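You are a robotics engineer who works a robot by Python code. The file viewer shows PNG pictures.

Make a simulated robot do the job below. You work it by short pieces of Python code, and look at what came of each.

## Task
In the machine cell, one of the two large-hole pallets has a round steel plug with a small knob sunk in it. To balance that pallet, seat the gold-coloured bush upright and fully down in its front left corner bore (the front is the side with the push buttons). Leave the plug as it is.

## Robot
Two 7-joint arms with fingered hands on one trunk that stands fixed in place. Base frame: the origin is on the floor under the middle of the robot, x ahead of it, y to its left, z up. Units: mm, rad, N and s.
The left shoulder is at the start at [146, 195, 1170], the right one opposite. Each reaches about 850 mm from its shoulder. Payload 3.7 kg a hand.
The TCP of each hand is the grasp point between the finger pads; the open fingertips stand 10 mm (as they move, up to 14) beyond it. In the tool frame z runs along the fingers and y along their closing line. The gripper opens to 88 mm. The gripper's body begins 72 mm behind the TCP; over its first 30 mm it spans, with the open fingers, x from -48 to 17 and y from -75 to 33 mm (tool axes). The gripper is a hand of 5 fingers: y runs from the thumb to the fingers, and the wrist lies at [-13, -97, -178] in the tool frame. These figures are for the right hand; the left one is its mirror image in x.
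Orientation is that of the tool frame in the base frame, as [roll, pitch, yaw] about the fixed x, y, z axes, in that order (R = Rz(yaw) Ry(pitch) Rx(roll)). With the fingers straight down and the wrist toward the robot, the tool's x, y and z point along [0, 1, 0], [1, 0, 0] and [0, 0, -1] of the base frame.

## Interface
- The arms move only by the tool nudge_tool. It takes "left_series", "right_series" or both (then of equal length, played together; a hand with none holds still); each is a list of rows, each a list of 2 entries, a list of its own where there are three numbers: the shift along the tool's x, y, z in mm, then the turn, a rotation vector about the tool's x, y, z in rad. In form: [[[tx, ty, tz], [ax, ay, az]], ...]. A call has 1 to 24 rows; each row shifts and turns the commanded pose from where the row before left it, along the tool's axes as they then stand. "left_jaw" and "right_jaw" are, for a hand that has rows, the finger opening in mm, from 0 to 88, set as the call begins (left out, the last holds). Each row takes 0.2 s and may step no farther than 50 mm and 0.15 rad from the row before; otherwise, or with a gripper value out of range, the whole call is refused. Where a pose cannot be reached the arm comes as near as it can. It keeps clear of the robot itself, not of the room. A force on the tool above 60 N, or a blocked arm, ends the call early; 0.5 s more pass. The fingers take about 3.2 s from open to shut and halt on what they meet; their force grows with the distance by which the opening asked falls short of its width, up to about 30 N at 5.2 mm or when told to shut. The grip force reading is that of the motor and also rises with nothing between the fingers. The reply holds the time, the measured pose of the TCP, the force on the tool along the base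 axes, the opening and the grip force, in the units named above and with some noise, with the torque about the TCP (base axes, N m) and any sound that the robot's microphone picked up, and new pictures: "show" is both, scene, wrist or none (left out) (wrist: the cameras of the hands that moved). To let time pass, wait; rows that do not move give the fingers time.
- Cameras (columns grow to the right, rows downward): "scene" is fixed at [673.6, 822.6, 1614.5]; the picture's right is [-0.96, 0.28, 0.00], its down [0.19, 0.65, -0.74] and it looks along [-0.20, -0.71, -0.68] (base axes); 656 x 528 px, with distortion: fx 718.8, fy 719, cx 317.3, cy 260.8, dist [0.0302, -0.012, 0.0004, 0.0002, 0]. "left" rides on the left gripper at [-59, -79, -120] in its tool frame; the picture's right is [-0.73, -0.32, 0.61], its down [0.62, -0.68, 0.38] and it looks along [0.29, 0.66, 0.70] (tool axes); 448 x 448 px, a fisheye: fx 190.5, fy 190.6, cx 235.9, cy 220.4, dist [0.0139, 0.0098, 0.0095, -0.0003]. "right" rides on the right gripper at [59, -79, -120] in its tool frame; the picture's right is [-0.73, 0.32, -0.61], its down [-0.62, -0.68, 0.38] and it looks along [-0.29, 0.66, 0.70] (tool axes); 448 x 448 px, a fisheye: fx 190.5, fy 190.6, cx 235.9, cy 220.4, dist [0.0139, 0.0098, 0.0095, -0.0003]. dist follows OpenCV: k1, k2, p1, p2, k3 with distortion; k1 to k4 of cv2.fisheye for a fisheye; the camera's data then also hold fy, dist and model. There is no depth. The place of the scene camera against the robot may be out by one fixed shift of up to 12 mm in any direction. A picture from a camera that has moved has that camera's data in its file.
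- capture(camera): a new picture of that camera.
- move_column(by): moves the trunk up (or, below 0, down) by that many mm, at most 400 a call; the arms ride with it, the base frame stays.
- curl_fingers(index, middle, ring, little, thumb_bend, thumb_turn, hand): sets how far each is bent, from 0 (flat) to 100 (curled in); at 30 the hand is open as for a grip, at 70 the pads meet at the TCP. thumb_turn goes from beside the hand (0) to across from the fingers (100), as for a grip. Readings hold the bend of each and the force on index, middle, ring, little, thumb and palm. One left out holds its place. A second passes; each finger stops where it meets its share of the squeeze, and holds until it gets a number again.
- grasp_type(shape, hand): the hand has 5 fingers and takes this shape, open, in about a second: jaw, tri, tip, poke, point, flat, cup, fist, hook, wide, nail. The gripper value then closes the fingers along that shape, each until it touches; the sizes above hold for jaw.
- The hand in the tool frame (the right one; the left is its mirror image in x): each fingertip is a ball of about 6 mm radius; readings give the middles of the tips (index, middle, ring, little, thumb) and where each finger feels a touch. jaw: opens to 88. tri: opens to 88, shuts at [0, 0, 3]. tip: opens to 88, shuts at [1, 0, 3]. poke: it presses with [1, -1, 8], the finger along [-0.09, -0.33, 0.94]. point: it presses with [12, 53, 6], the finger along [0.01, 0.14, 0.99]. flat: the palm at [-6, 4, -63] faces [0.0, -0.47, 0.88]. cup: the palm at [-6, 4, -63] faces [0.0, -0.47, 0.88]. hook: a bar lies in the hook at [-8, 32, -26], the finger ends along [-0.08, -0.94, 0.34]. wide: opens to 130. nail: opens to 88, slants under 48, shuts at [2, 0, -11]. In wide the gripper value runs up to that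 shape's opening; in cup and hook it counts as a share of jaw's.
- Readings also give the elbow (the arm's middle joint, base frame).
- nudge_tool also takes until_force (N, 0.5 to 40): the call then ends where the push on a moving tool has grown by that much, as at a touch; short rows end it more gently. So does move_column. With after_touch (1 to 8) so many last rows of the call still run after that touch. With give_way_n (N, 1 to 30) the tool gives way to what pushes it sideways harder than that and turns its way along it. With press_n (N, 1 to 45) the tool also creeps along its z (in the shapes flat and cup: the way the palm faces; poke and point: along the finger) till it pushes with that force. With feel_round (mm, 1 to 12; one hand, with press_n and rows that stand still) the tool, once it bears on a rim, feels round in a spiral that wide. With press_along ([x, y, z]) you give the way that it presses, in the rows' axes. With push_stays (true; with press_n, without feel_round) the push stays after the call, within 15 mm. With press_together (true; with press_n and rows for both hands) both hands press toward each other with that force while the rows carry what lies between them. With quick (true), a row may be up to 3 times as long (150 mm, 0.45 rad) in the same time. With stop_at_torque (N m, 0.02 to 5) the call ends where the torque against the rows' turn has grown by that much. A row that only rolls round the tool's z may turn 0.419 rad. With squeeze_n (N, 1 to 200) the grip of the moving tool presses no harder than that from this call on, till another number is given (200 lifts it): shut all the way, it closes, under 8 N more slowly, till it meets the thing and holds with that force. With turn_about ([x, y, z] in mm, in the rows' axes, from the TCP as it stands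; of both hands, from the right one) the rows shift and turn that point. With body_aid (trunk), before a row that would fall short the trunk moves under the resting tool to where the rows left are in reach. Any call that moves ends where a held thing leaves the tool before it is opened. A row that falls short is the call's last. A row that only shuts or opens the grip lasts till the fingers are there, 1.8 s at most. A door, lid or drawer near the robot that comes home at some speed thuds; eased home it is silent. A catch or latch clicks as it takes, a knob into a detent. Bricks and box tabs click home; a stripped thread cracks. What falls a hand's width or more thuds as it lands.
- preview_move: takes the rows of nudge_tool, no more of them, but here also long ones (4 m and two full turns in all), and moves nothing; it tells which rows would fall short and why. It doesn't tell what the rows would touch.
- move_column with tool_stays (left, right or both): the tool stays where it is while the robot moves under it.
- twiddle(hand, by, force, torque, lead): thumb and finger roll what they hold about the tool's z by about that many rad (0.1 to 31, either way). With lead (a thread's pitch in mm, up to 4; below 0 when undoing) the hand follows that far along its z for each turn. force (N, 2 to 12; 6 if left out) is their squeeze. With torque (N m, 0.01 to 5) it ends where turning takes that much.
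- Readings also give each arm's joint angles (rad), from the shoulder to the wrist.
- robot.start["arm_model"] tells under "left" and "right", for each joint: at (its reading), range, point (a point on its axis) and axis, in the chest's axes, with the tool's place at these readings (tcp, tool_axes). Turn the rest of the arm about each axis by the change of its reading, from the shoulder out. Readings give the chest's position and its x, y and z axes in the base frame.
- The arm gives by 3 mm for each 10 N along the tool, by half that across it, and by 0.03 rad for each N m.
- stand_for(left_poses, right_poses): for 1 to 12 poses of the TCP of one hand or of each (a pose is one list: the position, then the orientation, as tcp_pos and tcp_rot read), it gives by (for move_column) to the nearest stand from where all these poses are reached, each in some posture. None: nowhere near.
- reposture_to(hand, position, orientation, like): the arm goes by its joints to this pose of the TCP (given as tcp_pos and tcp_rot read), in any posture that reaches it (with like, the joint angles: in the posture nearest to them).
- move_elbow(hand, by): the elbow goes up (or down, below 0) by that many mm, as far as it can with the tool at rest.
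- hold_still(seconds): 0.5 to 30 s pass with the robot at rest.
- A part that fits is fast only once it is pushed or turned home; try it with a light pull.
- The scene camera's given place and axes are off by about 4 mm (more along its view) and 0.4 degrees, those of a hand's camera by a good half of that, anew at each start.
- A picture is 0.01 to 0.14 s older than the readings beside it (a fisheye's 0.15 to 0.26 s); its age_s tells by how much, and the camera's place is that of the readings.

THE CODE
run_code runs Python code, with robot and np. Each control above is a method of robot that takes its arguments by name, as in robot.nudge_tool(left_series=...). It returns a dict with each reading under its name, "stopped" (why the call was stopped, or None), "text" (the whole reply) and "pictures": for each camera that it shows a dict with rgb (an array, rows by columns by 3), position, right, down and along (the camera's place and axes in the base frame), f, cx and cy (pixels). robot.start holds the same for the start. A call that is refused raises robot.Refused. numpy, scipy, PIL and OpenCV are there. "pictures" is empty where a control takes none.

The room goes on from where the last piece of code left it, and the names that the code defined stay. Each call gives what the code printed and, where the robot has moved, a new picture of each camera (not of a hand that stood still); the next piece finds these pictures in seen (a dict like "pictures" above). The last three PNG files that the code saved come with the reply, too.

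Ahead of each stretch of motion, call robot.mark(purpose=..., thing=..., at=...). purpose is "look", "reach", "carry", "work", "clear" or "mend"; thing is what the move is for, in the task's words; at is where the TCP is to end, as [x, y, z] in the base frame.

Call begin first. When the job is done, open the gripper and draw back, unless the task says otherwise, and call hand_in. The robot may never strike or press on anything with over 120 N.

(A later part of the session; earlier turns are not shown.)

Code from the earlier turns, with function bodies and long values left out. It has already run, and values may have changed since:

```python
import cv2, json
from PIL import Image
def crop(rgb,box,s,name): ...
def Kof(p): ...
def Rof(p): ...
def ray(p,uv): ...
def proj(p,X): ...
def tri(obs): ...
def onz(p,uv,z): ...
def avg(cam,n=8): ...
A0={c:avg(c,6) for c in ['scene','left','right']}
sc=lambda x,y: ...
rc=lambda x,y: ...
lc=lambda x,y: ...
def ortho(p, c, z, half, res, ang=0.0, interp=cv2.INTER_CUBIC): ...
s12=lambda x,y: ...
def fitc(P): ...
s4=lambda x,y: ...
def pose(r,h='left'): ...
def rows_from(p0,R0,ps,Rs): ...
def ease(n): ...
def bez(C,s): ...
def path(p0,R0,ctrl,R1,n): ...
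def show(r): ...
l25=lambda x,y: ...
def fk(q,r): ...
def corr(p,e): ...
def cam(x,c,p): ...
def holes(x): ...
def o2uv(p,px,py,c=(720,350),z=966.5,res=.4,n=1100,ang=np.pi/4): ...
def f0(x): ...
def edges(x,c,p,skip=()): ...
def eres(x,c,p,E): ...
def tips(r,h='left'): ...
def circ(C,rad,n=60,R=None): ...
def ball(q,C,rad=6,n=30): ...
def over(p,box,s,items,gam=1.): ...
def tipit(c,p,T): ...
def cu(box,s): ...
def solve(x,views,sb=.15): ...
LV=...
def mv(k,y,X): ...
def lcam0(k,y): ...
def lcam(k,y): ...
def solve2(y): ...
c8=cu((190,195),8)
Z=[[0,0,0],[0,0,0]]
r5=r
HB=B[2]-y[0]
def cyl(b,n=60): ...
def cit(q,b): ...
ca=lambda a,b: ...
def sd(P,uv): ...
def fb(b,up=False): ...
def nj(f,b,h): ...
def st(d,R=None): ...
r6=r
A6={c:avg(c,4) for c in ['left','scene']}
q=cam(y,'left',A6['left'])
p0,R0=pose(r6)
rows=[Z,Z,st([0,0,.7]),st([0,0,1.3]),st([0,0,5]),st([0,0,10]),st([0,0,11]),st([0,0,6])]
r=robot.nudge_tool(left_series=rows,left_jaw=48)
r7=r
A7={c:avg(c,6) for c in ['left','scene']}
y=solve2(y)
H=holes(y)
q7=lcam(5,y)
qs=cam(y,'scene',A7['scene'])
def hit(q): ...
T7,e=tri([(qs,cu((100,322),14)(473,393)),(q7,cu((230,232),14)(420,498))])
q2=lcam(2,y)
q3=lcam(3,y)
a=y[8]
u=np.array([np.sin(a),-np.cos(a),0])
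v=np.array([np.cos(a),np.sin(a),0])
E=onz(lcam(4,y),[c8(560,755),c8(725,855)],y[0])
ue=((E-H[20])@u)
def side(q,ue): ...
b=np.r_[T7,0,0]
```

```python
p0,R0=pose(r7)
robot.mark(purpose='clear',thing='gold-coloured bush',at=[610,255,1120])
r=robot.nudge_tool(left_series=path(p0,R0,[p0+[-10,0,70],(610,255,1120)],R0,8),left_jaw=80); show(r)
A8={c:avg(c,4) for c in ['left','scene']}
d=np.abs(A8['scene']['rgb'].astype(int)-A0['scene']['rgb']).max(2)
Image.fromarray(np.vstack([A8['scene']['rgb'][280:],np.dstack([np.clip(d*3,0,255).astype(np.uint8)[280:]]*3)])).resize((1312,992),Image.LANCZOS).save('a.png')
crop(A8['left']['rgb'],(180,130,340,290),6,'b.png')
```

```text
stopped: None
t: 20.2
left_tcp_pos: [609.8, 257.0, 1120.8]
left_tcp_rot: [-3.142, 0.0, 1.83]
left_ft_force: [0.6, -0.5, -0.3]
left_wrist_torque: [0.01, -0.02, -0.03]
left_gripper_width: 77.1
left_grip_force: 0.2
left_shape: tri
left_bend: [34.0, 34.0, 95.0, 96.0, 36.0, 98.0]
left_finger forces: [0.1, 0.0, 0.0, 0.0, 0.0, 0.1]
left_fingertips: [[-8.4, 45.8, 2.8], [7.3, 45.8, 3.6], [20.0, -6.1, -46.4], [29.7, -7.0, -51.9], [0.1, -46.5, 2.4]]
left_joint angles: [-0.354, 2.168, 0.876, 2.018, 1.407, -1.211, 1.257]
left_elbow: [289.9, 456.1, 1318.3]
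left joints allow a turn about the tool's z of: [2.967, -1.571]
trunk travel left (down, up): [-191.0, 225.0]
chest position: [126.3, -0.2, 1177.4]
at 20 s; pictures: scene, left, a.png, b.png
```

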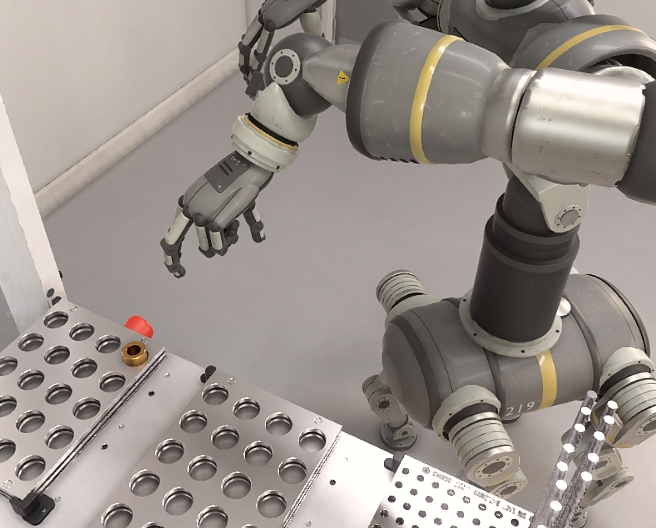

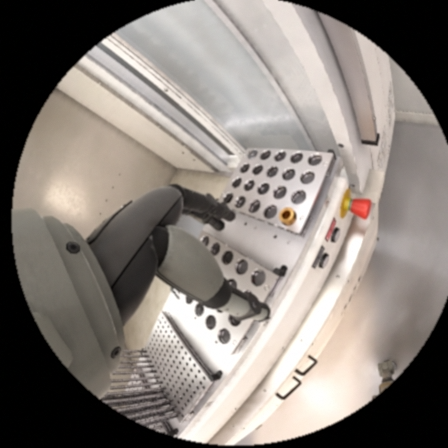

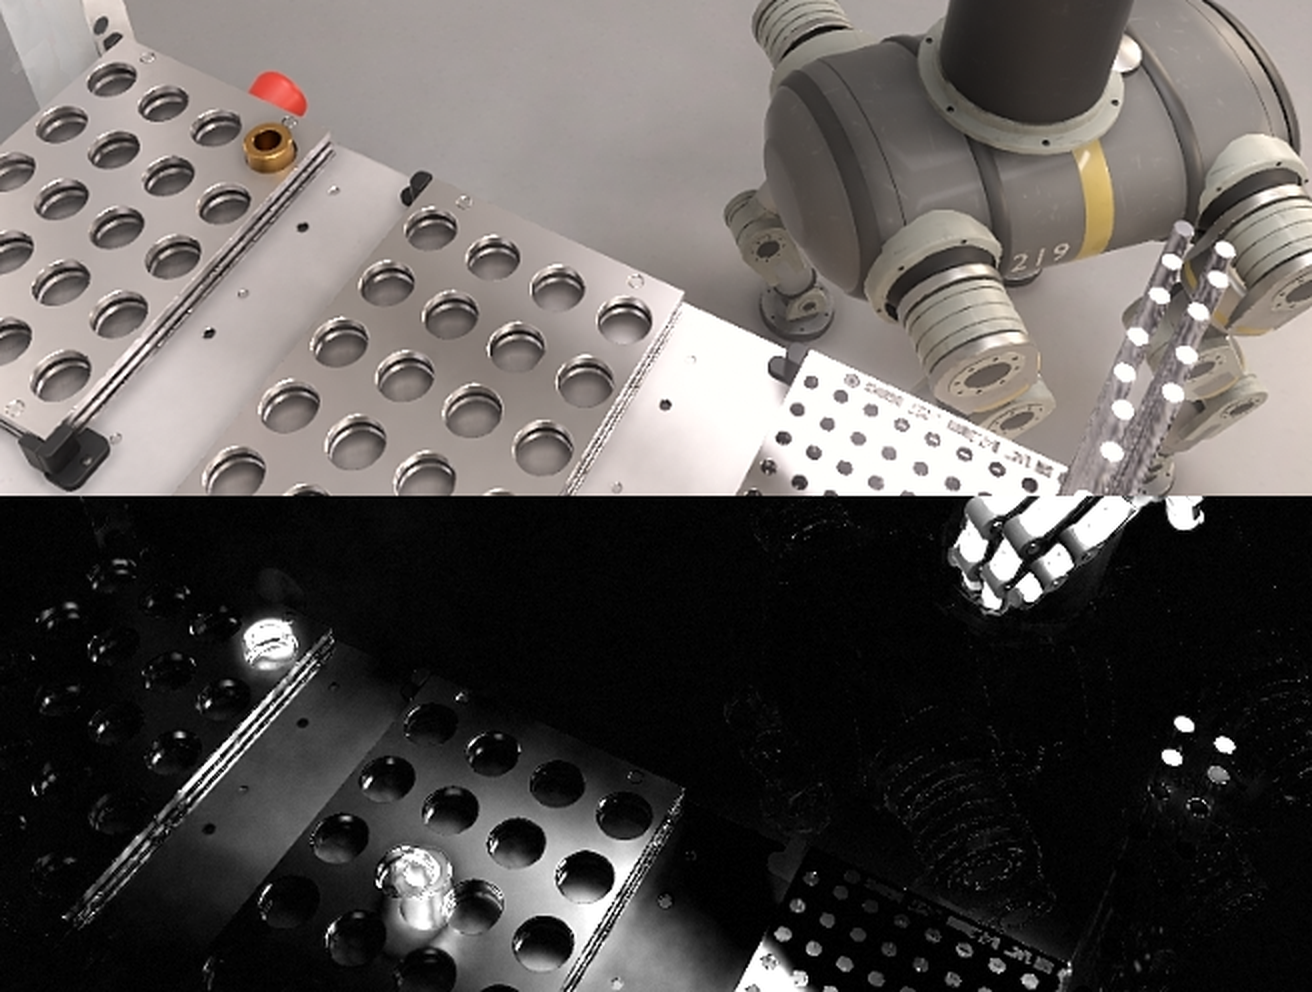

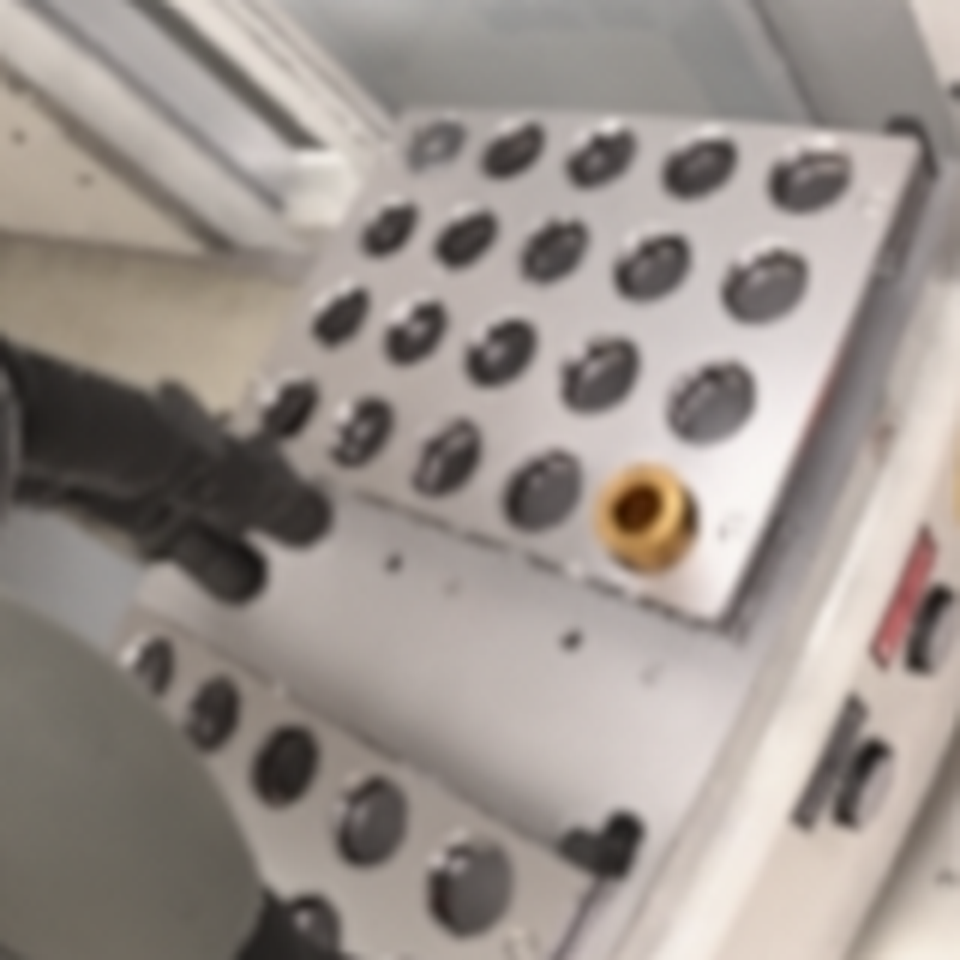

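Request:
hand_in()

```text
Handed in.
```

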